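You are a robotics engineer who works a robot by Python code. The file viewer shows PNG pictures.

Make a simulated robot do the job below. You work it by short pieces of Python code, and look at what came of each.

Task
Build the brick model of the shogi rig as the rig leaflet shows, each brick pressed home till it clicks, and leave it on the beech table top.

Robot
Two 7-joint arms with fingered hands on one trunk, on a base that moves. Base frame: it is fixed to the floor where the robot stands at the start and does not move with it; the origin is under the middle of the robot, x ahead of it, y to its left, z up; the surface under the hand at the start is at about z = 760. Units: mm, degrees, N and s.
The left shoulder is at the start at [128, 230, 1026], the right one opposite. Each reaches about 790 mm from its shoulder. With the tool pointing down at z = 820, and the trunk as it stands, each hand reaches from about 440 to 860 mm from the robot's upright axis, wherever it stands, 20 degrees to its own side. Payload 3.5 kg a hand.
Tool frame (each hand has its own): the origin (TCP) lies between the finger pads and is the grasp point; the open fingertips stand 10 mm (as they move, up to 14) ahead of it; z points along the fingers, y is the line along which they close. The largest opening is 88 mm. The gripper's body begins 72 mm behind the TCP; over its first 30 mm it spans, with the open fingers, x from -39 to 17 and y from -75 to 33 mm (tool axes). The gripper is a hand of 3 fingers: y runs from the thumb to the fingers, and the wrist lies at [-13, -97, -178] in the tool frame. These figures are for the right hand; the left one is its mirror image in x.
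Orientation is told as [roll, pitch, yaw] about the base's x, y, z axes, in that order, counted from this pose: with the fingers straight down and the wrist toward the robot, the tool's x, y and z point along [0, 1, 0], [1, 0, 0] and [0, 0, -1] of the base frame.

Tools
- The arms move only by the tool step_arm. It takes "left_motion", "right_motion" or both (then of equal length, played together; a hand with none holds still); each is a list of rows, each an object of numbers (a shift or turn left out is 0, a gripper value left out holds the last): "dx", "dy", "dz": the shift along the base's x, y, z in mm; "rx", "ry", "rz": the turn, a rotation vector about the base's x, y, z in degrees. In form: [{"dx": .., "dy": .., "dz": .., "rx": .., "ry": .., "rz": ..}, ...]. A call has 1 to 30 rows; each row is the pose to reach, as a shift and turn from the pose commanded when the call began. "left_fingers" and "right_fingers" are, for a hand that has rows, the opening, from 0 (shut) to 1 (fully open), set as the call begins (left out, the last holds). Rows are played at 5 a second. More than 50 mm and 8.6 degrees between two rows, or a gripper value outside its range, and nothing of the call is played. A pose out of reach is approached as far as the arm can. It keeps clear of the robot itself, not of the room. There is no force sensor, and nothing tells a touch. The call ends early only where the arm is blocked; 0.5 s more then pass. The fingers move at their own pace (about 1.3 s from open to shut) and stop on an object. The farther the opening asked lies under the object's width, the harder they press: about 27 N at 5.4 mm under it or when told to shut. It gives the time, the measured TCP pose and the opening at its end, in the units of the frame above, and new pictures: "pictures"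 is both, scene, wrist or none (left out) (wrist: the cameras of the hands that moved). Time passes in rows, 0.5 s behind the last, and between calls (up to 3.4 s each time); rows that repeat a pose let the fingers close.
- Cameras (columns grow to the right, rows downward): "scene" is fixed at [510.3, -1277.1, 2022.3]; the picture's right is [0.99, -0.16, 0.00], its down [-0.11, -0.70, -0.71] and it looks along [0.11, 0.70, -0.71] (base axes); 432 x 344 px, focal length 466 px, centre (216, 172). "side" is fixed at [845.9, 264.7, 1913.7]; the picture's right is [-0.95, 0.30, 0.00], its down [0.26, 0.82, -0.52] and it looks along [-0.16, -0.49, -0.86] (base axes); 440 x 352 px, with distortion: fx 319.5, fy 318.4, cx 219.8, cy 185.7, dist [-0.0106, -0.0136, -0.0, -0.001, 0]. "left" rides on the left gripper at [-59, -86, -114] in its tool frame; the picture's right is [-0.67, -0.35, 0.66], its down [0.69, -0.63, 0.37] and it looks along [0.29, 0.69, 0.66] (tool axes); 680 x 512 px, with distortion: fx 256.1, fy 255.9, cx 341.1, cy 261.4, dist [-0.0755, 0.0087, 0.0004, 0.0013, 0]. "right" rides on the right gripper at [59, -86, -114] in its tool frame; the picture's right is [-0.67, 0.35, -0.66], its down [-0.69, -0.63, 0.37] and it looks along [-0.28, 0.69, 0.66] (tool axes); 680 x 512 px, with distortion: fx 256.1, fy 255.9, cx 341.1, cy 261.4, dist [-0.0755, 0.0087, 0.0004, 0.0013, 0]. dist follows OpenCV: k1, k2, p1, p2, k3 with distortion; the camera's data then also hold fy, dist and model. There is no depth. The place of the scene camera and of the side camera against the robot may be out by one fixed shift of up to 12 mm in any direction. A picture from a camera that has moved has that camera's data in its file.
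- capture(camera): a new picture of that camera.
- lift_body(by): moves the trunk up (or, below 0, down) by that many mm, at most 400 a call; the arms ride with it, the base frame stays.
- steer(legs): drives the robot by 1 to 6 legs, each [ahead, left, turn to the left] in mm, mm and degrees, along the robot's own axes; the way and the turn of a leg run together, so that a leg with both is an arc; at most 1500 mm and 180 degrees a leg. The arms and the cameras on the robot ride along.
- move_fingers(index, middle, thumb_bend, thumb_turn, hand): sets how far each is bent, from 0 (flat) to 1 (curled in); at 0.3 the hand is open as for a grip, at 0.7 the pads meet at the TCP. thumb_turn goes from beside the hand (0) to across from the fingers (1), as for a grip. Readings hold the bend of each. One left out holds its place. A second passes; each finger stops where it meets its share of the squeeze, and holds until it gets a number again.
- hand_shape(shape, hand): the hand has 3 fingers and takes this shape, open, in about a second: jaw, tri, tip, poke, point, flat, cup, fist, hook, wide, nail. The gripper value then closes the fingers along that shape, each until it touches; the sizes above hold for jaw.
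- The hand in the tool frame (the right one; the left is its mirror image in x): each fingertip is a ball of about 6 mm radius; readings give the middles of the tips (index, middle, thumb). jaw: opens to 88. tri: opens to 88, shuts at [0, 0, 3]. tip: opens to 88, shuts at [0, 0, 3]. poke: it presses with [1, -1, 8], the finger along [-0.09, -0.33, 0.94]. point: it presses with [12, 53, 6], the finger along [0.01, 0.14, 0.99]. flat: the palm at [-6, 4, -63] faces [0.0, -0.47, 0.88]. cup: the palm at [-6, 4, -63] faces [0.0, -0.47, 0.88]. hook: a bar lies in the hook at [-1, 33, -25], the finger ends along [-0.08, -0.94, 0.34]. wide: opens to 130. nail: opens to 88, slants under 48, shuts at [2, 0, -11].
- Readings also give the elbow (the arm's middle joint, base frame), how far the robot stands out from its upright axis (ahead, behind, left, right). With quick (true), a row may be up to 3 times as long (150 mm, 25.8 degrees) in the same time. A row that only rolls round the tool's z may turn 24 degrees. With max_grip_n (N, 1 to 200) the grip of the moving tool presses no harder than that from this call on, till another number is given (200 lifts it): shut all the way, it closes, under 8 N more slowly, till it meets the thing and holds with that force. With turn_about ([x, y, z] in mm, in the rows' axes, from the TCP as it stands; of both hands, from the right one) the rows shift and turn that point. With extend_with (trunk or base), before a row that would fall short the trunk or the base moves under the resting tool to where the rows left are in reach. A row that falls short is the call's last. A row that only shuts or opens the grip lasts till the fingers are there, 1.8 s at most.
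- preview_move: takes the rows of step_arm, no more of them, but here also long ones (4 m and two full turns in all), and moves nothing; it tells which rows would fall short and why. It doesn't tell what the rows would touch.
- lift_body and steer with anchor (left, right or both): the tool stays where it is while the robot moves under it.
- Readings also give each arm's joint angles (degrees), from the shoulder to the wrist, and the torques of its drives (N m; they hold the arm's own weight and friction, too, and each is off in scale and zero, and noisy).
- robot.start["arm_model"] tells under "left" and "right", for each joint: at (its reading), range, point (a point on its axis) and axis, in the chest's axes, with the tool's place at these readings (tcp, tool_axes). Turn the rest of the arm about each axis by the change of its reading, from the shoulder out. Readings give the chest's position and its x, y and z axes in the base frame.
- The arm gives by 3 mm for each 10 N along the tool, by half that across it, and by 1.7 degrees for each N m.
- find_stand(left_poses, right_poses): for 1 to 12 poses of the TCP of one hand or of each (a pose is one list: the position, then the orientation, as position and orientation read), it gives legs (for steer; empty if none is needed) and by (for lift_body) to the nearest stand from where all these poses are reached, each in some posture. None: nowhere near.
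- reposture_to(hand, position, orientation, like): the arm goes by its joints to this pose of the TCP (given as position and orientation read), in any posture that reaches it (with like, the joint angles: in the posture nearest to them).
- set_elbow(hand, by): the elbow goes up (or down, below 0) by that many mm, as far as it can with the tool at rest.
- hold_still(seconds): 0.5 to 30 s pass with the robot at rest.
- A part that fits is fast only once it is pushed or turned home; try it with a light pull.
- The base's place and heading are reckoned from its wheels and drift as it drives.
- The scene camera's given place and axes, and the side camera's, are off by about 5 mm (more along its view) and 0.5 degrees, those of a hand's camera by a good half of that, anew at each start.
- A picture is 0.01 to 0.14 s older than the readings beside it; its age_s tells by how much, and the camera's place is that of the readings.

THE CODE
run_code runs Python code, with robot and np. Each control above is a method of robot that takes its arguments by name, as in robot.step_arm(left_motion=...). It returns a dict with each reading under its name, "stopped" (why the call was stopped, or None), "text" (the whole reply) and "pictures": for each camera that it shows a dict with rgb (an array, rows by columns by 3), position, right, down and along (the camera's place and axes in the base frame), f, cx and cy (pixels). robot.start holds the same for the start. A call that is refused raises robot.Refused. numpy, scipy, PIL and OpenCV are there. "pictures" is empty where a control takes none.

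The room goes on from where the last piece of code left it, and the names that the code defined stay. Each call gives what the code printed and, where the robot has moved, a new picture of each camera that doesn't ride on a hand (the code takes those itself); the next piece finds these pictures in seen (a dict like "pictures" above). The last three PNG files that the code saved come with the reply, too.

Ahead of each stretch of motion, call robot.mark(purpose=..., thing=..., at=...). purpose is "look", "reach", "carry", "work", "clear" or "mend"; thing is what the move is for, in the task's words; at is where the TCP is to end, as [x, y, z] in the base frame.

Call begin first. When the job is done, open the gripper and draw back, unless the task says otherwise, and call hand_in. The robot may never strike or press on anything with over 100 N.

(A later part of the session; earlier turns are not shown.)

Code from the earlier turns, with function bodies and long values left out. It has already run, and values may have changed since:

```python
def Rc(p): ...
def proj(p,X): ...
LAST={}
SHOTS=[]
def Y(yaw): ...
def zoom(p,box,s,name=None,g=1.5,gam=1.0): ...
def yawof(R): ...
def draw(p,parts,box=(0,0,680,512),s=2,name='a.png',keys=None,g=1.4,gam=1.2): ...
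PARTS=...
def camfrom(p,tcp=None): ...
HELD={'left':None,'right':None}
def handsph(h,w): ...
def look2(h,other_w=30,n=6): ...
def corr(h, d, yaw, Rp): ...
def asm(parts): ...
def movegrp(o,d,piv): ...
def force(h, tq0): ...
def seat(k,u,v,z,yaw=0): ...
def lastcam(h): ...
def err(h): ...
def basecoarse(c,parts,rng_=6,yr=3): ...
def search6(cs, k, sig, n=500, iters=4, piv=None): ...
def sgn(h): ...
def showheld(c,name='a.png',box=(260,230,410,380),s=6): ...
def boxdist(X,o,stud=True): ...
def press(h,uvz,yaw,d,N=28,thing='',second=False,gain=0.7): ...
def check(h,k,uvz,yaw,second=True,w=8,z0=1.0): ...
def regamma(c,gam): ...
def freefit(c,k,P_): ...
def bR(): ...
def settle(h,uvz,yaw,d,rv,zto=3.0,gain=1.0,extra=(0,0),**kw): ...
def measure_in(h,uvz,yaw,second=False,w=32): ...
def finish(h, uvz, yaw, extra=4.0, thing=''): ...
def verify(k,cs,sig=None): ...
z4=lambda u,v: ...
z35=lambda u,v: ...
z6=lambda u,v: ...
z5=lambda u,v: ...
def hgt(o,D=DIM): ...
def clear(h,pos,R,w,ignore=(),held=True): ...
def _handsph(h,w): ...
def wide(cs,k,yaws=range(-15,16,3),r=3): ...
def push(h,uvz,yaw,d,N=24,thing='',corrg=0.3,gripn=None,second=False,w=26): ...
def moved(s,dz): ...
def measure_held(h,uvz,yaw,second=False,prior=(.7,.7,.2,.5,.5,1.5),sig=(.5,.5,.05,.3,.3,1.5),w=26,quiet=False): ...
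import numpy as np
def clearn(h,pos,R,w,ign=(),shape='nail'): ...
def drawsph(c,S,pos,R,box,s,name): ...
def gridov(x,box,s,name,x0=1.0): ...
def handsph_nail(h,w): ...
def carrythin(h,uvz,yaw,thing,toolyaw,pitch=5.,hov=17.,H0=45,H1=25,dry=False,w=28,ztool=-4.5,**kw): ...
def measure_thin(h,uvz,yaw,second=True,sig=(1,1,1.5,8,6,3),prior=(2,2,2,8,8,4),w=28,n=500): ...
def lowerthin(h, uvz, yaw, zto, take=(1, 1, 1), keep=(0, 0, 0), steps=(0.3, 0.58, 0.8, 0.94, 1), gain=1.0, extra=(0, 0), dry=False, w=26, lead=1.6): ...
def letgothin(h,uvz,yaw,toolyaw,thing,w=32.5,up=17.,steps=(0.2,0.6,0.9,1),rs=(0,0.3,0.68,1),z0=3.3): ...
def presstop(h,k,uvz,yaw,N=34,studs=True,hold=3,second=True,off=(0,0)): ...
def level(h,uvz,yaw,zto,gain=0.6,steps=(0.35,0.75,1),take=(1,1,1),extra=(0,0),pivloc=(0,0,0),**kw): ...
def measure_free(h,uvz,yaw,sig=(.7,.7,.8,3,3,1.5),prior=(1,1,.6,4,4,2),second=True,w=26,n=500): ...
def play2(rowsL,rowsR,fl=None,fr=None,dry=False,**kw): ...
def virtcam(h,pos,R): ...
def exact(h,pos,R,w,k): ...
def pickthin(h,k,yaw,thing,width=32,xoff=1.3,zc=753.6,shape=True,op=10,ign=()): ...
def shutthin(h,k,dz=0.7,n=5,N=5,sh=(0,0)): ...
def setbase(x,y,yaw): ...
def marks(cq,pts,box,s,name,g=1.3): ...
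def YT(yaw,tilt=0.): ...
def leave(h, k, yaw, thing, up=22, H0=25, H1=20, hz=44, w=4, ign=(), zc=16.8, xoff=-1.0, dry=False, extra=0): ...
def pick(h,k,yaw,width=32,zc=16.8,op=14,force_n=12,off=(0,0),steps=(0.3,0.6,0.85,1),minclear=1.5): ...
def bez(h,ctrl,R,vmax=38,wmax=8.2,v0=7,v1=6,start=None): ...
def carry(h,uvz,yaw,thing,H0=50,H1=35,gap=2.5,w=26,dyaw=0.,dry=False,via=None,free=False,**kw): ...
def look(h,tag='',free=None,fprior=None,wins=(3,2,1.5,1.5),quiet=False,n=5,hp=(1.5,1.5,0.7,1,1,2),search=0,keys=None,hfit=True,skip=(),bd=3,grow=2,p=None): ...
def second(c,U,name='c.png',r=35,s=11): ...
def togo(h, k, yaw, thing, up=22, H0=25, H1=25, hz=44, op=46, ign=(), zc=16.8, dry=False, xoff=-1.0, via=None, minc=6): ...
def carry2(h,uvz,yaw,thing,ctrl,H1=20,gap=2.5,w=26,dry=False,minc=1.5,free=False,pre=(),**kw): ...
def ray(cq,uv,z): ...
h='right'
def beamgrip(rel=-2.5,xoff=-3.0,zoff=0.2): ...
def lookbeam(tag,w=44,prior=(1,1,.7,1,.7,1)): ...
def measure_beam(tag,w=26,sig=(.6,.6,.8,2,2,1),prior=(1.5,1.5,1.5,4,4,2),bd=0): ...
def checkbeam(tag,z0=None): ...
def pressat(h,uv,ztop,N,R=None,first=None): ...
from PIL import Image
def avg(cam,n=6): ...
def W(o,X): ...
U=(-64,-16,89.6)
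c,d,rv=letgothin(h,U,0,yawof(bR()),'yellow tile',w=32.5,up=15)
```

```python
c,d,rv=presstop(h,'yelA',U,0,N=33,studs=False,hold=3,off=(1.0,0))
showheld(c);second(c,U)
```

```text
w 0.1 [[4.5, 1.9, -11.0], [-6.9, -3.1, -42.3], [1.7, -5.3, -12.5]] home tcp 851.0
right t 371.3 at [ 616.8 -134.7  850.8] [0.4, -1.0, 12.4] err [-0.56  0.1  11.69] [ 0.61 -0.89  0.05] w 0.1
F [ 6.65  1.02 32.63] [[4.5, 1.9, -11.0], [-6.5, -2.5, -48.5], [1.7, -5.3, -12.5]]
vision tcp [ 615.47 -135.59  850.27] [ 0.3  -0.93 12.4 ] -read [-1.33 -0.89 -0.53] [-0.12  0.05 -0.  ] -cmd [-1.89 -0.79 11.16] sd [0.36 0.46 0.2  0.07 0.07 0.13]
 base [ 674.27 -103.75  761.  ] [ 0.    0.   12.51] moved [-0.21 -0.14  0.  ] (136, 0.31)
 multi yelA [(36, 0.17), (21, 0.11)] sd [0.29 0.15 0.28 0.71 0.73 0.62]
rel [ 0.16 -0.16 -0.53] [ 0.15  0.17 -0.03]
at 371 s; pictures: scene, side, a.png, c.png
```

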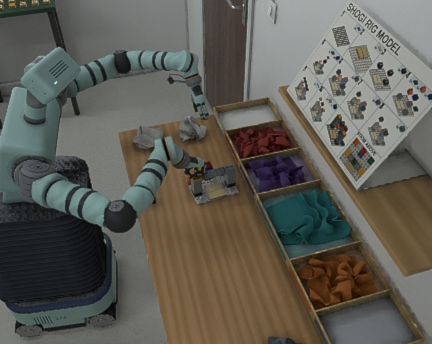

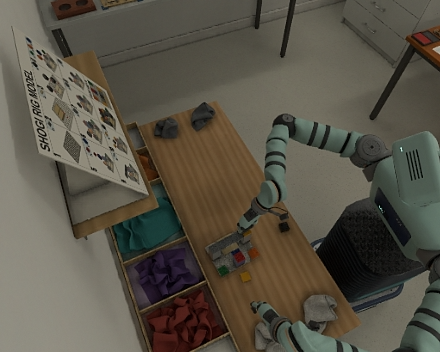

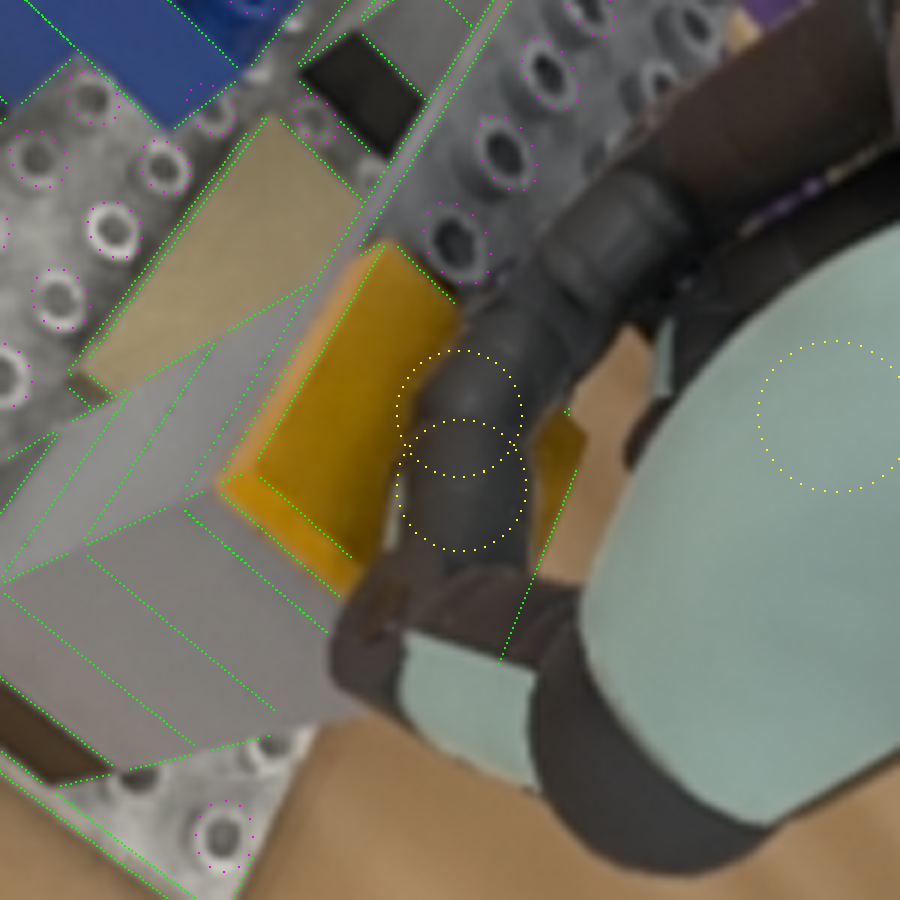

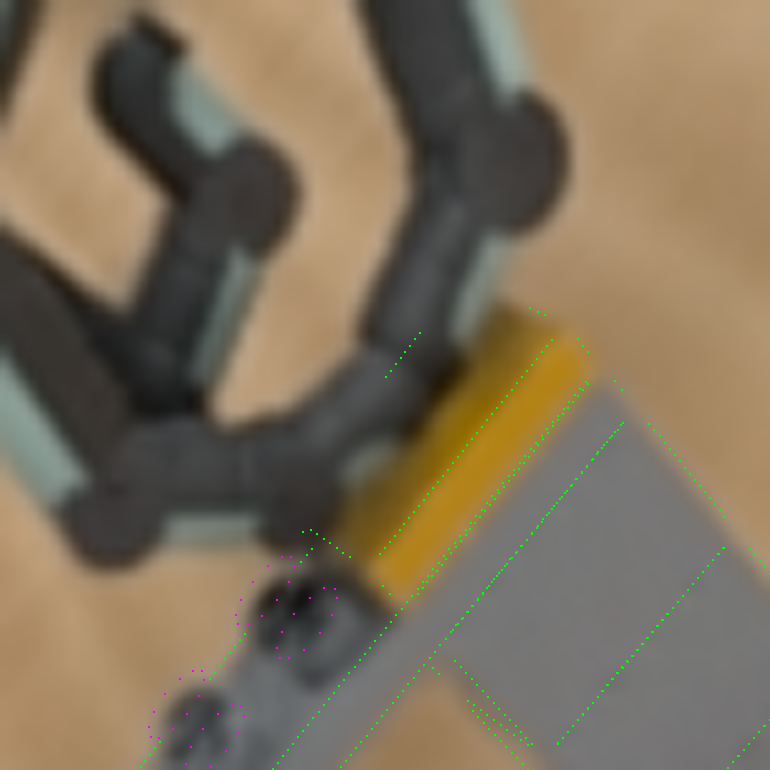

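```python
seat('yelA',*U)
print(PARTS['base']['t'],yawof(bR()))
c=look(h,'relocate',free={'yelB':3},bd=0);o=PARTS['yelB'];print(o['t'],yawof(o['R']),bR().T@(o['t']-PARTS['base']['t']))
for hh in('right','left'):
  for yw in (2.5,-2,7):
    Rg=Y(yw);g=o['t']-Rg@[1.0*sgn(hh),-0.5,0];g[2]=755
    print(hh,yw,[clear(hh,g+[0,0,dz],Rg,41,('yelB',),False) for dz in(0,10,20,40,60)])
S=handsph(h,41);print(np.round(S,1))
rows=leave(h,'yelB',2.5,'yellow tile',up=18,H0=25,H1=100,hz=34,zc=-6,xoff=1.0,dry=True)
for p_,R_ in rows: print(np.round(p_,1),clear(h,p_,R_,4))
```

```text
[ 674.27 -103.75  761.  ] 12.505022528759714
vision tcp [ 615.48 -135.58  850.36] [ 0.29 -0.9  12.4 ] -read [-1.32 -0.88 -0.44] [-0.13  0.08  0.  ] -cmd [-1.88 -0.79 11.25] sd [0.18 0.23 0.16 0.06 0.05 0.05]
[655.92  -1.12 761.  ] 2.9625917305436893 [  4.3  104.17   0.  ]
right 2.5 [(9.3, 'red'), (11.9, 'red'), (16.8, 'red'), (20.3, 'red'), (23.8, 'red')]
right -2 [(9.8, 'red'), (12.3, 'red'), (17.1, 'red'), (18.3, 'red'), (22.6, 'red')]
right 7 [(8.9, 'red'), (11.5, 'red'), (16.4, 'red'), (21.9, 'red'), (24.8, 'red')]
left 2.5 [(20.6, 'blue3'), (20.6, 'blue3'), (21.0, 'red'), (25.6, 'red'), (29.0, 'blue3')]
left -2 [(18.4, 'blue3'), (18.4, 'red'), (18.9, 'red'), (23.0, 'red'), (26.8, 'blue3')]
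left 7 [(22.7, 'blue3'), (22.7, 'red'), (23.1, 'red'), (28.1, 'red'), (31.1, 'blue3')]
[[   0.    26.   -11.     5.5]
 [   0.    29.2  -13.     5.8]
 [   0.    32.5  -15.     6. ]
 [   0.    35.8  -17.     6.2]
 [   0.    39.   -19.     6.5]
 [   0.    39.   -19.     6.5]
 [   0.    41.2  -23.8    6.9]
 [   0.    43.5  -28.5    7.2]
 [   0.    45.8  -33.2    7.6]
 [   0.    48.   -38.     8. ]
 [   0.    48.   -38.     8. ]
 [   1.    43.   -45.5    8.8]
 [   2.    38.   -53.     9.5]
 [   3.    33.   -60.5   10.2]
 [   4.    28.   -68.    11. ]
 [  -7.     2.   -28.     7. ]
 [  -7.5    7.8  -30.5    7.2]
 [  -8.    13.5  -33.     7.5]
 [  -8.5   19.2  -35.5    7.8]
 [  -9.    25.   -38.     8. ]
 [   0.   -27.   -11.     6. ]
 [   0.   -32.4  -13.5    6.4]
 [   0.   -37.8  -16.     6.8]
 [   0.   -43.1  -18.5    7.1]
 [   0.   -48.5  -21.     7.5]
 [   0.   -48.5  -21.     7.5]
 [   0.   -48.4  -27.8    8.1]
 [   0.   -48.4  -34.5    8.8]
 [   0.   -48.3  -41.2    9.4]
 [   0.   -48.2  -48.    10. ]
 [   0.   -48.2  -48.    12. ]
 [  -0.8  -47.4  -57.2   14.5]
 [  -1.5  -46.6  -66.5   17. ]
 [  -2.2  -45.8  -75.8   19.5]
 [  -3.   -45.   -85.    22. ]
 [  -4.   -48.5  -21.     7.5]
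 [   4.   -48.5  -21.     7.5]
 [  59.   -86.  -114.    25. ]
 [  -6.    -5.   -85.    25. ]]
clear [(16.4, 'yelA'), (25.0, 'yelA'), (30.6, 'yelA'), (41.9, 'yelA'), (40.9, 'red'), (28.1, 'red'), (26.1, 'red'), (21.7, 'red'), (20.1, 'red'), (20.3, 'red')]
every row is in reach 13
[ 617.4 -134.8  844.7] (-7.3, 'yelA')
[ 617.4 -134.8  851.4] (-0.6, 'yelA')
[ 617.4 -134.8  858.5] (6.5, 'yelA')
[ 617.4 -134.8  868.4] (16.4, 'yelA')
[ 619.3 -128.2  877. ] (25.0, 'yelA')
[ 624.8 -109.1  882.2] (30.6, 'yelA')
[633.2 -80.5 881.2] (41.9, 'yelA')
[642.4 -48.7 871.2] (40.9, 'red')
[649.8 -23.4 852.7] (28.1, 'red')
[653.9  -9.3 831.6] (26.1, 'red')
[655.5  -3.7 813.3] (21.7, 'red')
[655.9  -2.3 800.9] (20.1, 'red')
[656.   -2.1 795. ] (20.3, 'red')
at 371 s; pictures: scene, side
```

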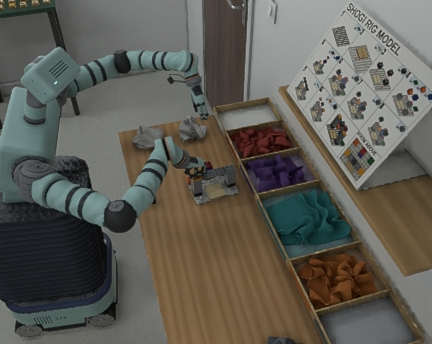

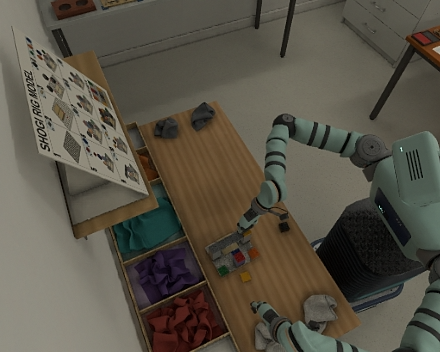

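```python
last=None;L=[]
for i,s in enumerate(SHOTS):
    if s['hand']=='right' and 'tcp' in s: last=s
    if s['hand']=='left' and 'tcp' in s and last is not None:
        pos,R=last['tcp'];pc=R.T@(np.array(s['position'])-pos)
        try: q=camfrom(s)
        except Exception as e: continue
        X=pos+R@[-39,20,-75];uv=proj(q,X)[0];dep=(X-q['position'])@Rc(q)[2]
        if dep>0 and 0<uv[0]<680 and 10<uv[1]<512: L.append((i,last['tag'],np.round(pc).tolist(),np.round(uv).tolist(),last,q))
for l in L: print(l[:4])
```

```text
(5, 'in2', [209.0, -15.0, -310.0], [604.0, 95.0])
(10, 'closed tanA', [210.0, -9.0, -362.0], [596.0, 138.0])
(12, 'low tanA', [214.0, -7.0, -364.0], [599.0, 138.0])
(14, 'closed tanA', [214.0, -8.0, -364.0], [598.0, 139.0])
(16, 'hover tanA', [146.0, -322.0, -340.0], [448.0, 105.0])
(20, 'closed tanA 2', [232.0, -4.0, -353.0], [606.0, 135.0])
(24, 'nail over tanA', [1.0, 214.0, -349.0], [577.0, 175.0])
(27, 'nail at tanA', [2.0, 215.0, -380.0], [578.0, 192.0])
(32, 'hover tanA', [326.0, 137.0, -357.0], [418.0, 140.0])
(34, 'hover tanA b', [326.0, 137.0, -357.0], [418.0, 140.0])
(36, 'tanA on studs', [328.0, 137.0, -366.0], [420.0, 143.0])
(38, 'tanA on studs', [330.0, 126.0, -369.0], [422.0, 141.0])
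(40, 'tanA on studs', [330.0, 126.0, -369.0], [422.0, 141.0])
(42, 'tanA released', [327.0, 124.0, -358.0], [420.0, 138.0])
(44, 'tanA pressed', [331.0, 127.0, -365.0], [422.0, 141.0])
(46, 'tanA pressed', [332.0, 126.0, -367.0], [421.0, 142.0])
(48, 'tanA pressed', [330.0, 128.0, -369.0], [422.0, 143.0])
(52, 'hover tanB', [332.0, 97.0, -350.0], [402.0, 150.0])
(54, 'tanB on studs', [332.0, 102.0, -366.0], [408.0, 156.0])
(56, 'tanB released', [330.0, 102.0, -356.0], [406.0, 152.0])
(58, 'tanB pressed', [333.0, 102.0, -366.0], [408.0, 157.0])
(63, 'k1 hover', [117.0, -256.0, -344.0], [464.0, 132.0])
(70, 'k1 released', [110.0, -258.0, -323.0], [460.0, 122.0])
(72, 'k1 top press', [114.0, -256.0, -340.0], [464.0, 129.0])
(74, 'k1 askew', [115.0, -257.0, -310.0], [457.0, 113.0])
(76, 'k1 askew', [115.0, -257.0, -310.0], [457.0, 113.0])
(83, 'over k2', [188.0, -205.0, -329.0], [553.0, 79.0])
(87, 'k2 hover', [47.0, -326.0, -343.0], [406.0, 154.0])
(89, 'k2 hover', [48.0, -326.0, -345.0], [406.0, 156.0])
(92, 'base moved', [95.0, -295.0, -348.0], [411.0, 163.0])
(98, 'k3 hover', [149.0, -361.0, -347.0], [408.0, 122.0])
(105, 'green hover', [82.0, -388.0, -313.0], [387.0, 156.0])
(107, 'green hover', [189.0, -376.0, -302.0], [400.0, 157.0])
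(109, 'green hover', [196.0, -372.0, -302.0], [401.0, 157.0])
(111, 'green top press', [93.0, -353.0, -354.0], [390.0, 157.0])
(113, 'green top press', [98.0, -353.0, -364.0], [393.0, 160.0])
(117, 'orange hover', [223.0, 89.0, -344.0], [408.0, 202.0])
(119, 'orange hover', [221.0, 91.0, -347.0], [410.0, 205.0])
(121, 'orange pressed', [219.0, 91.0, -357.0], [412.0, 207.0])
(123, 'orange pressed', [240.0, 90.0, -343.0], [409.0, 207.0])
(124, 'orange pressed', [240.0, 90.0, -343.0], [409.0, 207.0])
(128, 'blue2 hover', [97.0, -289.0, -328.0], [403.0, 153.0])
(135, 'blue3 hover', [89.0, -293.0, -305.0], [398.0, 143.0])
(137, 'blue3 hover', [34.0, -292.0, -317.0], [389.0, 150.0])
(139, 'blue3 hover', [41.0, -288.0, -322.0], [389.0, 152.0])
(141, 'blue3 pressed', [38.0, -287.0, -329.0], [391.0, 154.0])
(154, 'second', [447.0, 251.0, -65.0], [209.0, 65.0])
(156, 'waiting', [448.0, 244.0, -28.0], [182.0, 52.0])
(157, 'waiting', [280.0, -15.0, -62.0], [151.0, 198.0])
(159, 'second', [278.0, -15.0, -58.0], [146.0, 194.0])
(161, 'second', [275.0, -17.0, -57.0], [144.0, 195.0])
(163, 'second', [276.0, -17.0, -52.0], [141.0, 192.0])
(165, 'second', [275.0, -17.0, -54.0], [142.0, 192.0])
(167, 'second', [481.0, 198.0, -150.0], [270.0, 69.0])
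(171, 'g2 hover', [357.0, -99.0, -190.0], [272.0, 150.0])
(173, 'g2 hover', [359.0, -91.0, -195.0], [275.0, 153.0])
(175, 'g2 pressed', [357.0, -89.0, -201.0], [277.0, 155.0])
(177, 'over g3', [-172.0, 317.0, -187.0], [362.0, 60.0])
(180, 'g3 hover', [-38.0, 358.0, -170.0], [320.0, 80.0])
(182, 'g3 hover', [-39.0, 356.0, -174.0], [323.0, 82.0])
(184, 'g3 hover', [-39.0, 354.0, -173.0], [322.0, 84.0])
(186, 'g3 pressed', [-40.0, 354.0, -179.0], [326.0, 86.0])
(187, 'g3 pressed', [-40.0, 354.0, -179.0], [326.0, 86.0])
(191, 'g4 hover', [353.0, -98.0, -173.0], [262.0, 142.0])
(193, 'g4 hover', [354.0, -95.0, -177.0], [265.0, 143.0])
(195, 'g4 hover', [355.0, -94.0, -177.0], [265.0, 143.0])
(197, 'g4 pressed', [356.0, -95.0, -179.0], [266.0, 144.0])
(199, 'g4 pressed', [354.0, -93.0, -184.0], [270.0, 144.0])
(204, 'g5 hover', [362.0, -74.0, -152.0], [251.0, 132.0])
(206, 'g5 hover', [363.0, -74.0, -158.0], [255.0, 135.0])
(208, 'g5 hover', [358.0, -89.0, -157.0], [255.0, 134.0])
(210, 'g5 pressed', [357.0, -90.0, -167.0], [259.0, 137.0])
(214, 'g6 hover', [-39.0, 358.0, -152.0], [307.0, 67.0])
(216, 'g6 hover', [-33.0, 357.0, -154.0], [308.0, 71.0])
(218, 'g6 hover', [-39.0, 357.0, -156.0], [312.0, 70.0])
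(220, 'g6 pressed', [-39.0, 354.0, -163.0], [315.0, 74.0])
(222, 'over beam', [25.0, 156.0, -191.0], [381.0, 189.0])
(224, 'nail at beam', [27.0, 157.0, -245.0], [418.0, 222.0])
(227, 'beam hover', [26.0, 159.0, -216.0], [399.0, 204.0])
(229, 'beam hover', [34.0, 358.0, -121.0], [249.0, 106.0])
(231, 'beam fallen', [34.0, 358.0, -121.0], [249.0, 106.0])
(233, 'over fallen beam', [103.0, 157.0, -212.0], [350.0, 170.0])
(235, 'over fallen beam', [103.0, 157.0, -212.0], [350.0, 170.0])
(237, 'at fallen beam', [100.0, 159.0, -240.0], [371.0, 185.0])
(239, 'beam in jaw', [100.0, 160.0, -239.0], [371.0, 185.0])
(241, 'beam lifted', [101.0, 159.0, -213.0], [353.0, 169.0])
(243, 'beam hover', [17.0, 355.0, -138.0], [268.0, 106.0])
(245, 'beam hover', [29.0, 356.0, -144.0], [271.0, 107.0])
(247, 'beam on studs', [24.0, 355.0, -145.0], [271.0, 110.0])
(249, 'beam hover', [8.0, 358.0, -144.0], [272.0, 107.0])
(251, 'beam in studs', [4.0, 358.0, -145.0], [273.0, 108.0])
(253, 'over near end', [-36.0, 357.0, -140.0], [297.0, 63.0])
(255, 'near end pressed', [-35.0, 357.0, -151.0], [306.0, 70.0])
(258, 'far end pressed', [360.0, -93.0, -153.0], [252.0, 133.0])
(261, 'near end pressed again', [361.0, 30.0, -152.0], [306.0, 51.0])
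(271, 'yelA hover', [358.0, 40.0, -135.0], [295.0, 38.0])
(273, 'yelA hover', [373.0, 14.0, -98.0], [305.0, 56.0])
(275, 'yelA hover', [373.0, 9.0, -99.0], [306.0, 58.0])
(277, 'yelA hover', [375.0, 11.0, -99.0], [306.0, 56.0])
(279, 'yelA top press', [357.0, 41.0, -137.0], [297.0, 38.0])
(281, 'yelA top press', [360.0, 43.0, -146.0], [305.0, 45.0])
at 371 s; pictures: none, as the robot has not moved
```

```python
from PIL import ImageDraw
ims=[]
for l in L:
    if l[0] in (224,222,177,87,186,27):
        i,_,_,_,ls,q=l;pos,R=ls['tcp']
        uv=proj(q,pos+R@[-10,10,-65])[0];r=int(256*75/np.linalg.norm(q['position']-pos-R@[-10,10,-65]));s=300/r
        box=(max(0,int(uv[0]-r)),max(0,int(uv[1]-r)),int(uv[0]+r),int(uv[1]+r))
        im=zoom(q,box,s,g=1.6);dr=ImageDraw.Draw(im)
        def P(x):
            u=proj(q,pos+R@np.array(x,float))[0];return ((u[0]-box[0]+.5)*s,(u[1]-box[1]+.5)*s)
        for x,col in((-39,'red'),(-30,'yellow'),(17,'cyan')):
            dr.line([P([x,20,-72]),P([x,20,-102])],fill=col)
        dr.line([P([-39,20,-72]),P([17,20,-72])],fill='lime');dr.line([P([-39,20,-82]),P([17,20,-82])],fill='magenta')
        dr.line([P([-39,33,-72]),P([-39,-20,-72])],fill='white');dr.text((5,5),str(l[:3]),fill='white')
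        cv=Image.new('RGB',(600,600));cv.paste(im,(0,0));ims.append(np.array(cv))
Image.fromarray(np.vstack([np.hstack(ims[:3]),np.hstack(ims[3:6])])).save('a.png')
```

```text
at 371 s; pictures: a.png
```

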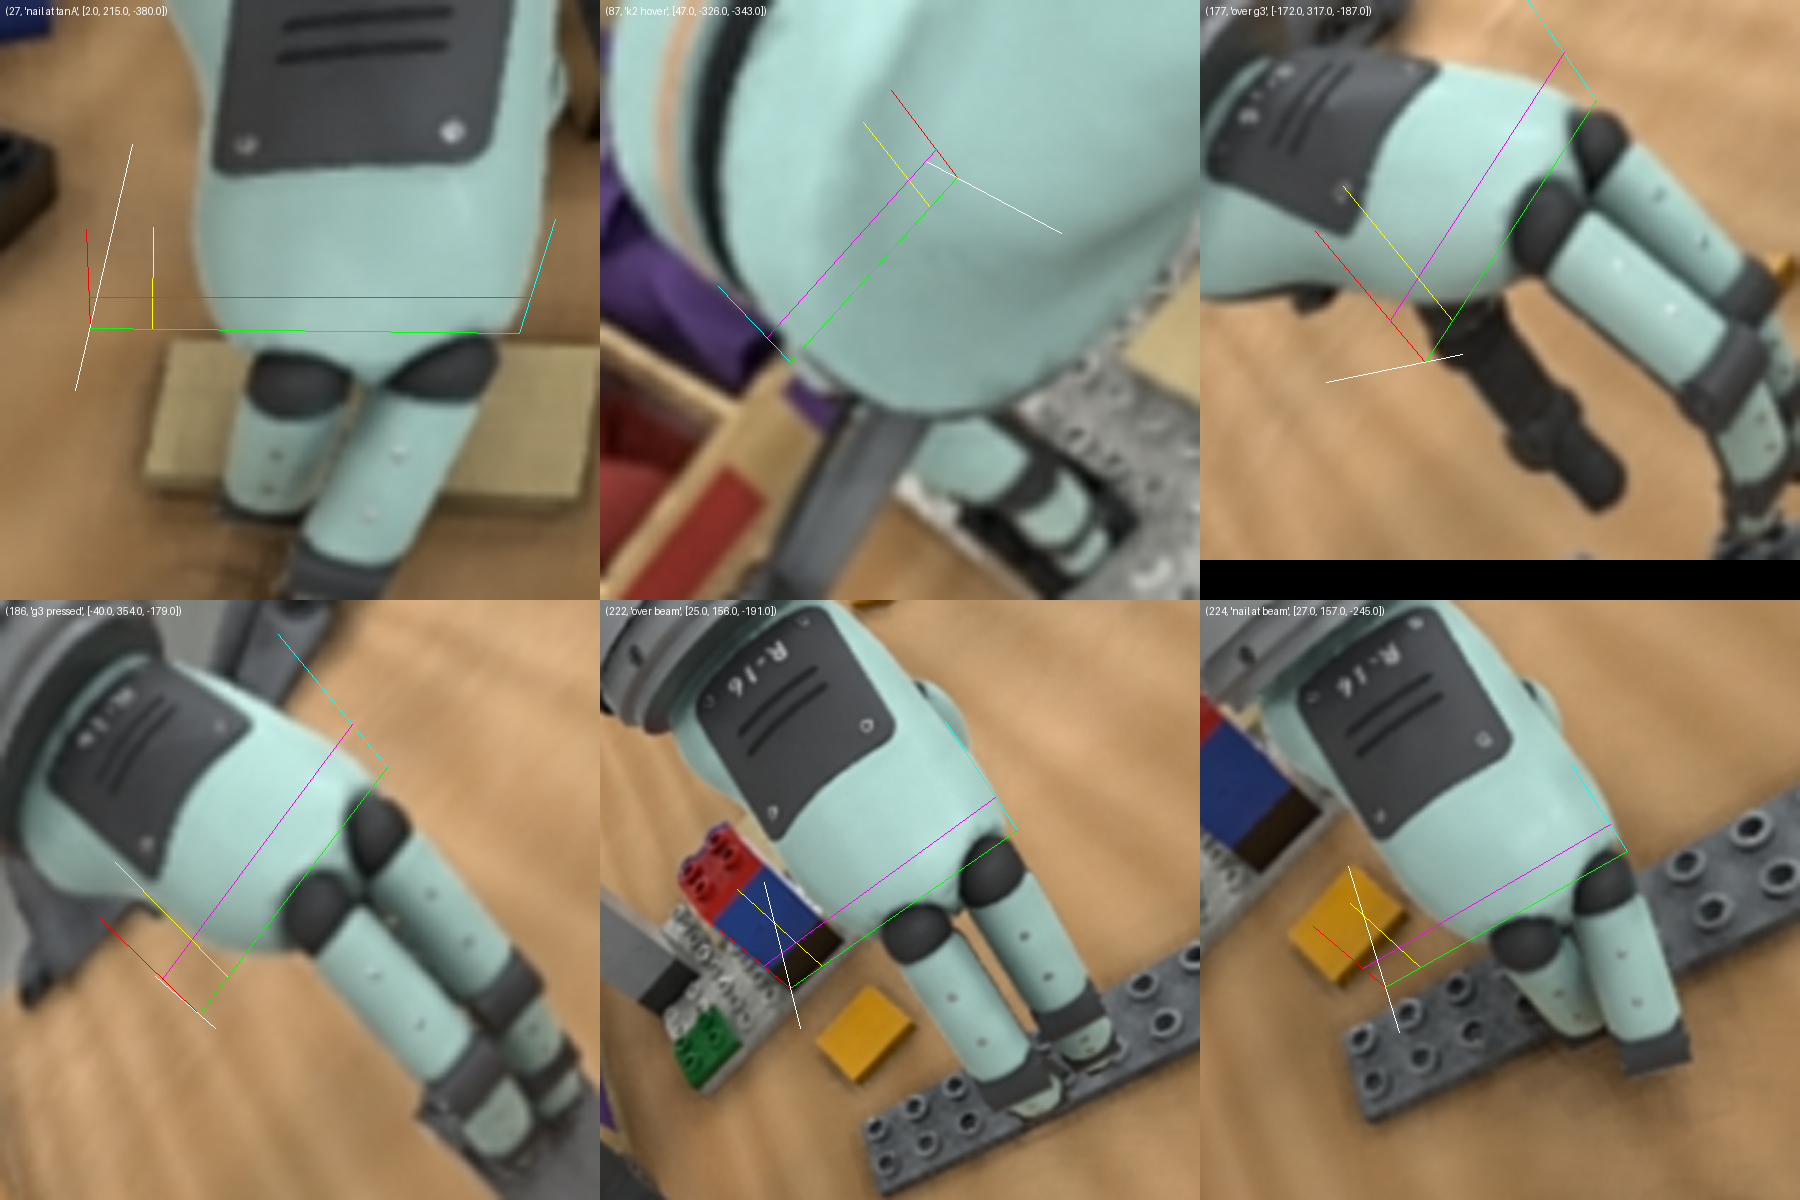

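```python
c=leave(h,'yelB',2.8,'yellow tile',up=18,H0=25,H1=100,hz=34,zc=-6,xoff=1.0)
draw(c,PARTS,(0,0,680,512),2,'a.png')
q=look2(h,6);draw(q,PARTS,(200,20,520,300),4,'b.png')
```

```text
clear [(16.4, 'yelA'), (25.0, 'yelA'), (30.6, 'yelA'), (41.9, 'yelA'), (40.9, 'red'), (28.1, 'red'), (26.2, 'red'), (21.8, 'red'), (20.2, 'red'), (20.4, 'red')]
every row is in reach 13
right t 374.2 at [657.2  -1.  796.2] [-0.1, 0.2, 2.7] err [1.23 1.12 1.2 ] [-0.11  0.19 -0.1 ] w 0.1
vision tcp [657.4   -1.03 796.04] [-0.09 -0.03  2.68] -read [ 0.2  -0.03 -0.16] [ 0.02 -0.23 -0.02] -cmd [1.44 1.09 1.04] sd [0.89 0.88 0.22 0.07 0.08 0.14]
 base [ 675.92 -103.67  761.  ] [ 0.    0.   12.39] moved [1.65 0.08 0.  ] (88, 0.66)
yelB [657.92  -0.99 761.  ] 2.5838201897630966 (68, 0.31)
at 377 s; pictures: scene, side, a.png, b.png
```

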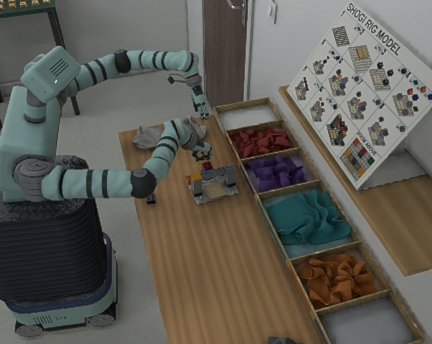

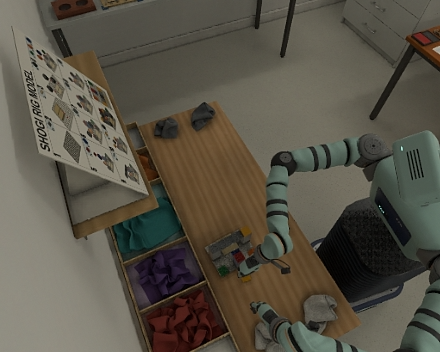

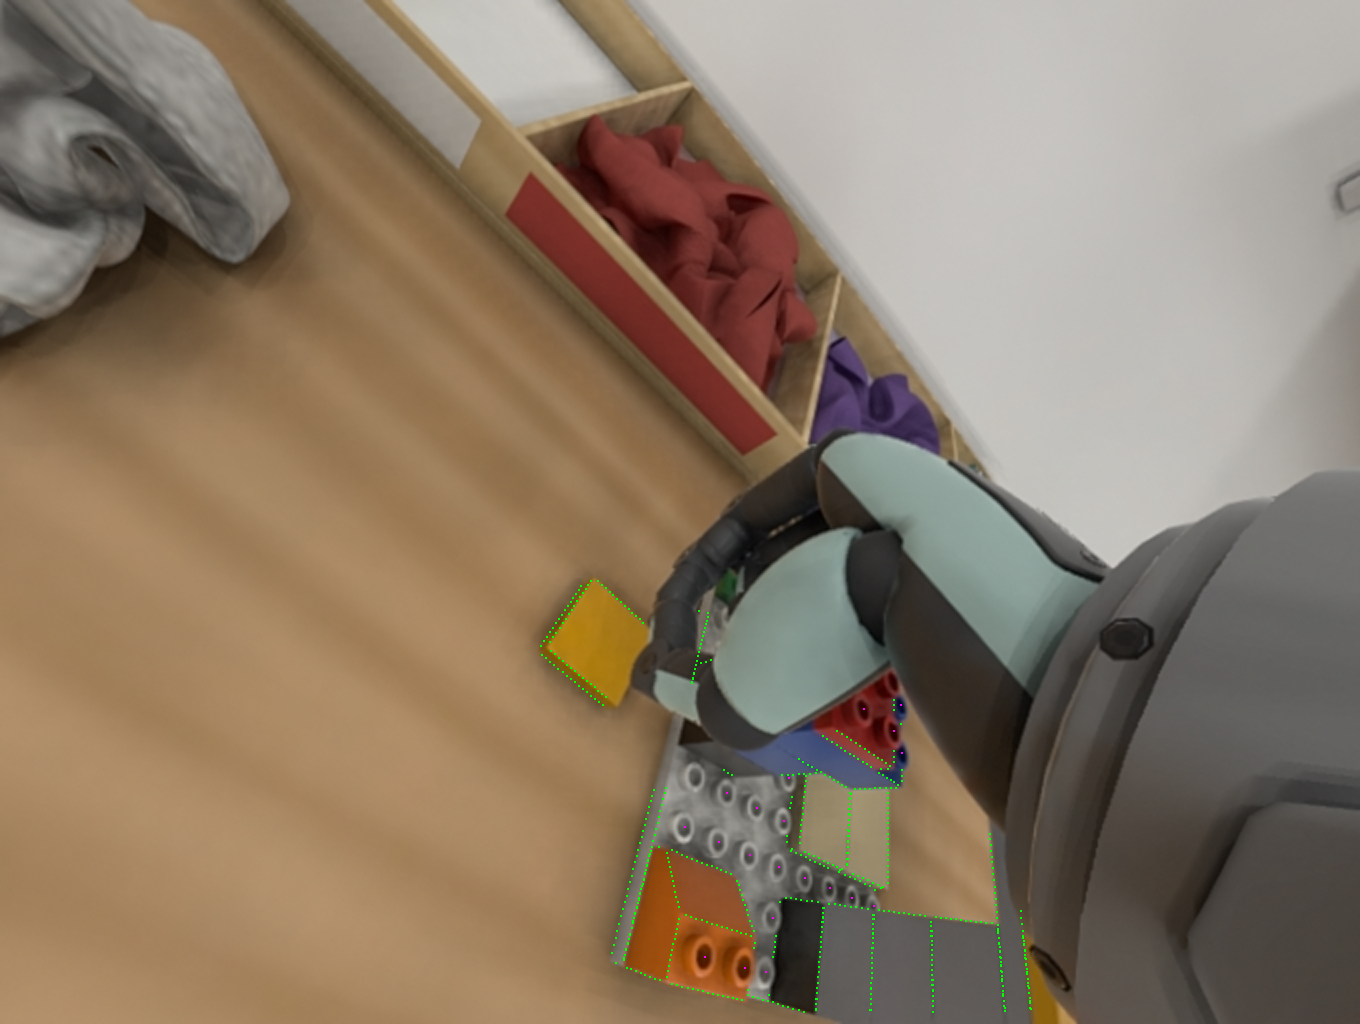

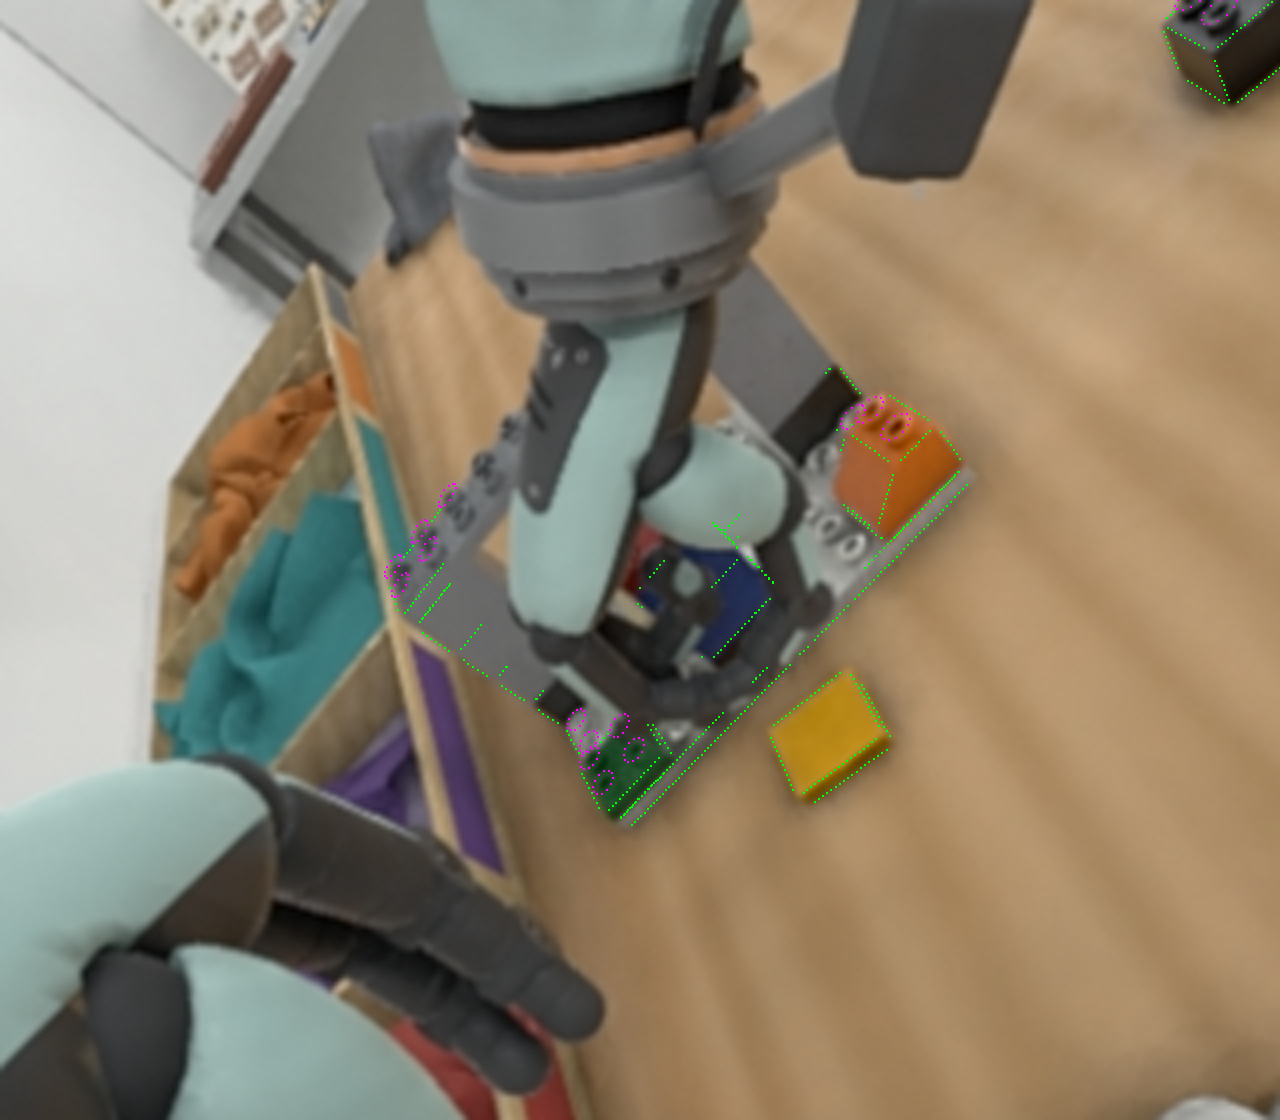

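```python
c=pickthin(h,'yelB',2.7,'yellow tile',zc=753.8,xoff=1.0,op=9)
showheld(c);draw(c,PARTS,(0,0,680,512),2,'b.png')
```

```text
clear (9.4, 'red')
right t 378.8 at [657.4  -2.4 755.8] [-0.1, 0.0, 2.9] err [-0.34  0.12  2.  ] [-0.1 -0.   0.2] w 41.0
F [-2.56 -1.91  7.45] [[1.0, 25.5, -11.1], [-7.8, -2.7, -39.3], [1.0, -26.8, -11.4]]
vision tcp [657.72  -2.42 755.08] [-0.08 -0.15  2.9 ] -read [ 0.32 -0.02 -0.72] [ 0.03 -0.15  0.  ] -cmd [-0.02  0.09  1.28] sd [0.88 0.88 0.31 0.09 0.08 0.14]
 base [ 675.92 -104.21  761.  ] [ 0.    0.   12.62] moved [-0.   -0.54  0.  ] (84, 0.53)
part in tool [ 0.9  -0.21 -5.92]
at 379 s; pictures: scene, side, a.png, b.png
```

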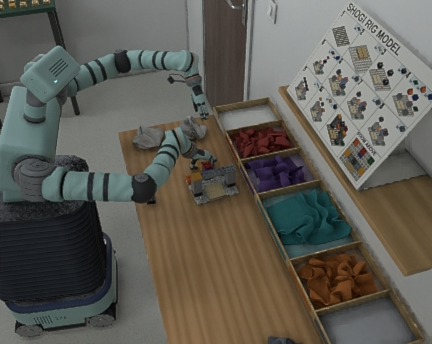

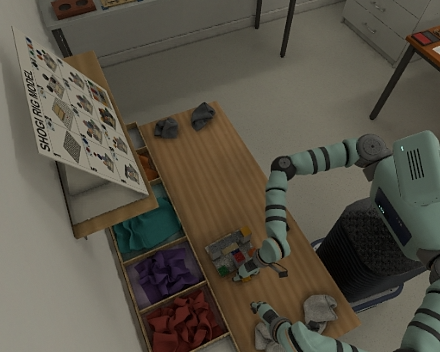

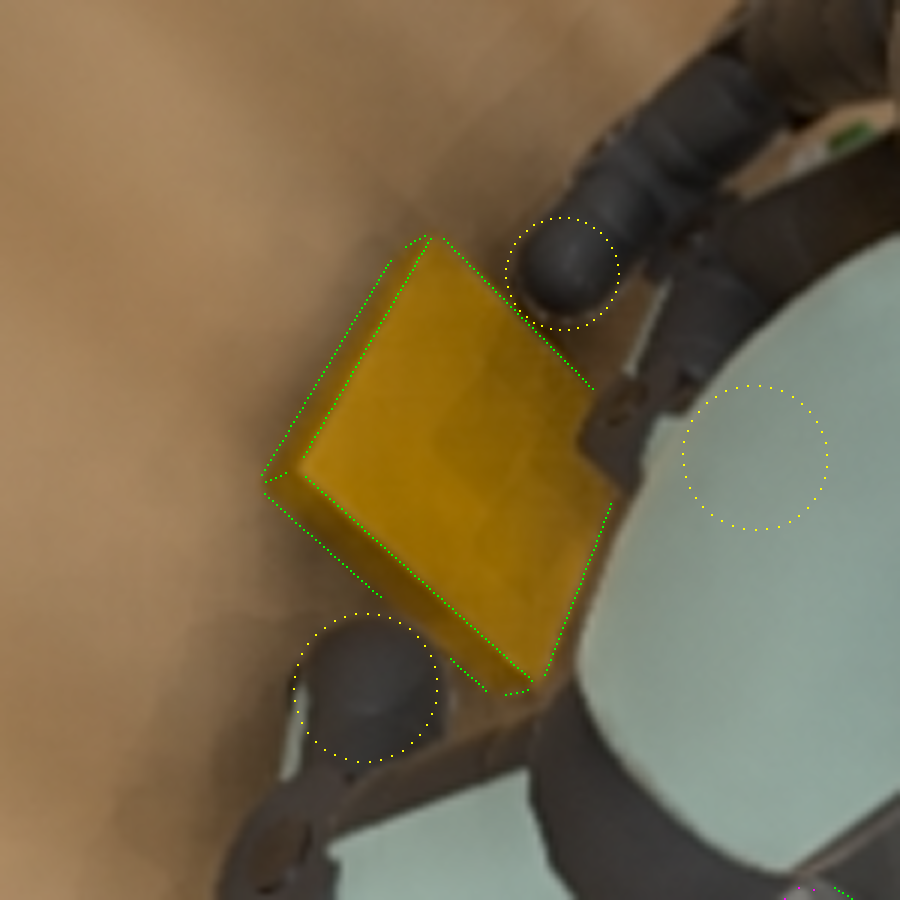

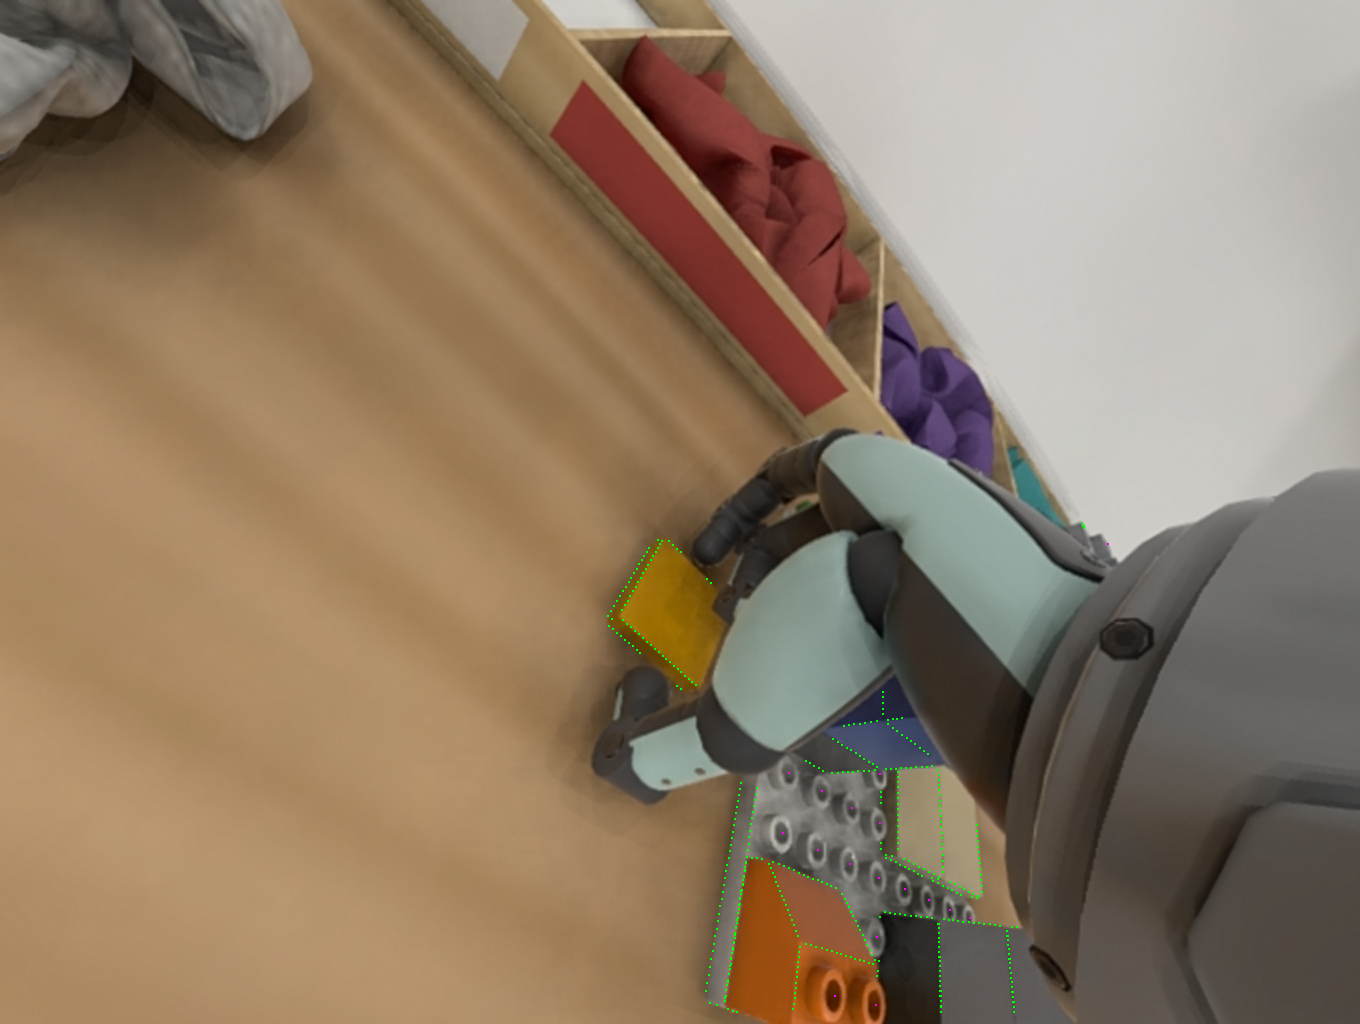

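```python
c=shutthin(h,'yelB',dz=0.3,N=5,sh=(0.,0.3))
showheld(c);print(HELD[h])
U=(64,-16,89.6)
byaw=yawof(bR());print(byaw)
HELD[h]=(HELD[h][0],HELD[h][1]*[1,1,0]+[0,0,-3.0],HELD[h][2])
for H0,H1 in((130,22),(150,15)):
    rows=carrythin(h,U,0,'yellow tile',byaw,pitch=0,hov=11,H0=H0,H1=H1,dry=True,ztool=-1.5)
    for p_,R_ in rows: print(np.round(p_,1),clear(h,p_,R_,28))
```

```text
right t 380.3 at [659.   -1.7 755.8] [-0.1, -0.1, 2.9] err [0.96 0.8  2.3 ] [-0.09 -0.1   0.2 ] w 27.9
F [ 0.16 -0.76  7.8 ] [[1.5, 18.9, -11.3], [-7.0, -3.1, -43.6], [1.3, -21.4, -10.9]]
vision tcp [659.2   -1.84 754.77] [-0.05 -0.21  2.89] -read [ 0.2  -0.14 -1.03] [ 0.05 -0.1  -0.01] -cmd [1.16 0.66 1.27] sd [0.9  0.9  0.33 0.09 0.08 0.14]
 base [ 676.92 -103.8   761.  ] [ 0.    0.   12.62] moved [1.   0.42 0.  ] (84, 0.57)
 held fit {'yelB': (68, 0.32)} {'yelB': array([0.81, 0.42, 0.92, 0.99, 0.85, 0.65])}
in hand yelB [ 1.2  -1.36 -6.38] rot [-0.12  0.47  0.84]
('yelB', array([ 1.2 , -1.36, -6.38]), array([[ 0.01,  1.  ,  0.  ],
       [ 1.  , -0.01,  0.01],
       [ 0.01,  0.  , -1.  ]]))
12.616312712269401
clear [(12.8, 'red'), (18.3, 'red'), (17.8, 'red'), (11.7, 'red'), (24.0, 'red'), (34.8, 'beam'), (27.3, 'beam'), (25.6, 'beam'), (20.1, 'beam'), (14.3, 'beam'), (12.3, 'beam')] every row is in reach 12
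[658.   -2.5 758.5] (9.8, 'red')
[658.   -2.5 767.5] (12.8, 'red')
[658.2  -2.7 778. ] (18.3, 'red')
[659.9  -4.8 798.7] (17.8, 'red')
[666.5 -12.6 828.2] (11.7, 'red')
[681.1 -30.2 856.7] (24.0, 'red')
[701.2 -54.4 874. ] (34.8, 'beam')
[719.8 -76.6 879.4] (27.3, 'beam')
[733.8 -93.5 877.8] (25.6, 'beam')
[ 742.3 -103.7  872.3] (20.1, 'beam')
[ 744.5 -106.3  866.5] (14.3, 'beam')
[ 744.5 -106.3  864.5] (12.3, 'beam')
clear [(12.8, 'red'), (18.5, 'red'), (18.2, 'red'), (13.4, 'red'), (28.1, 'red'), (39.5, 'beam'), (29.3, 'beam'), (25.5, 'beam'), (19.7, 'beam'), (14.3, 'beam'), (12.3, 'beam')] every row is in reach 12
[658.   -2.5 758.5] (9.8, 'red')
[658.   -2.5 767.5] (12.8, 'red')
[658.2  -2.7 778.3] (18.5, 'red')
[659.6  -4.3 799.6] (18.2, 'red')
[665.1 -11.  830.5] (13.4, 'red')
[678.8 -27.4 860.9] (28.1, 'red')
[699.3 -52.1 878.1] (39.5, 'beam')
[718.6 -75.3 881.2] (29.3, 'beam')
[732.9 -92.4 877.6] (25.5, 'beam')
[ 741.7 -102.9  871.8] (19.7, 'beam')
[ 744.5 -106.3  866.5] (14.3, 'beam')
[ 744.5 -106.3  864.5] (12.3, 'beam')
at 380 s; pictures: scene, side, a.png
```

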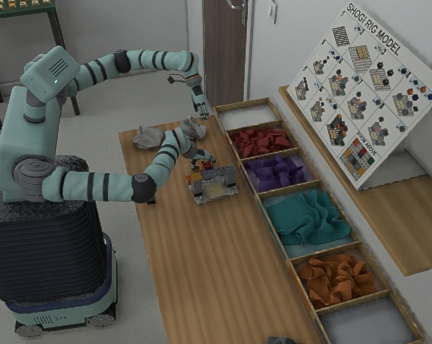

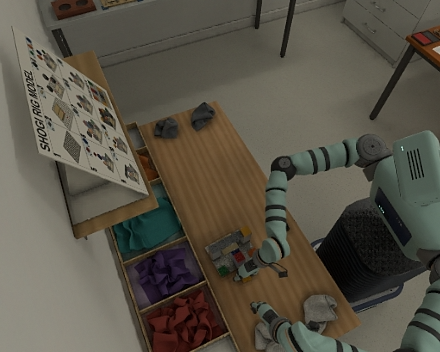

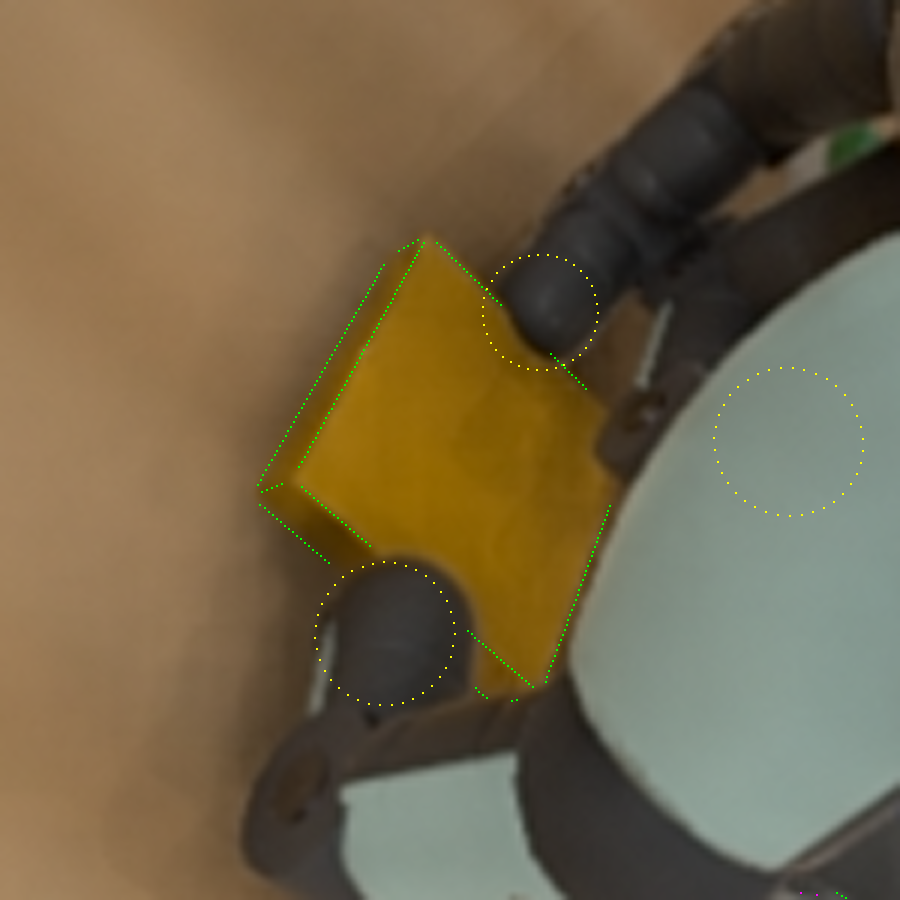

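```python
setbase(675.6,-103.6,12.5);byaw=12.5
HELD[h]=(HELD[h][0],np.array([0.,0.,-3.0]),HELD[h][2])
c,d,rv=carrythin(h,U,0,'yellow tile',byaw,pitch=0,hov=10,H0=150,H1=15,ztool=-1.5,sig=(1,1,2,12,7,3),prior=(2,2,3,12,8,4))
showheld(c);second(c,U);print(HELD[h][1],LAST['t'])
```

```text
clear [(12.4, 'red'), (18.0, 'red'), (18.2, 'red'), (12.1, 'red'), (27.5, 'red'), (38.5, 'beam'), (28.6, 'beam'), (24.6, 'beam'), (18.7, 'beam'), (13.3, 'beam'), (11.3, 'beam')] every row is in reach 12
right t 383.0 at [ 740.5 -105.   863.6] [0.0, 0.2, 12.4] err [-1.05  0.37  0.1 ] [-0.04  0.2  -0.1 ] w 26.3
[[1.9, 17.9, -10.6], [-7.4, -2.3, -48.1], [2.1, -19.8, -11.5]]
vision tcp [ 740.45 -105.2   863.15] [-0.19  0.28 12.4 ] -read [-0.05 -0.2  -0.45] [-0.2   0.03  0.  ] -cmd [-1.09  0.17 -0.35] sd [0.9  0.89 0.09 0.04 0.05 0.15]
 base [ 675.52 -104.41  761.  ] [ 0.    0.   12.58] moved [-0.08 -0.81  0.  ] (93, 0.33)
 multi yelB [(62, 0.38), (29, 0.45)] sd [0.42 0.25 0.36 1.32 1.32 1.13]
in hand yelB [-0.32  2.79 -0.81] rot [-18.59  -7.69   1.1 ]
REL bottom [ 1.99  0.76 13.35] top [ 1.18  2.81 12.96] rot(base axes) [-18.68  -7.5   -0.28]
[-0.32  2.79 -0.81] 383.0
at 383 s; pictures: scene, side, a.png, c.png
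```

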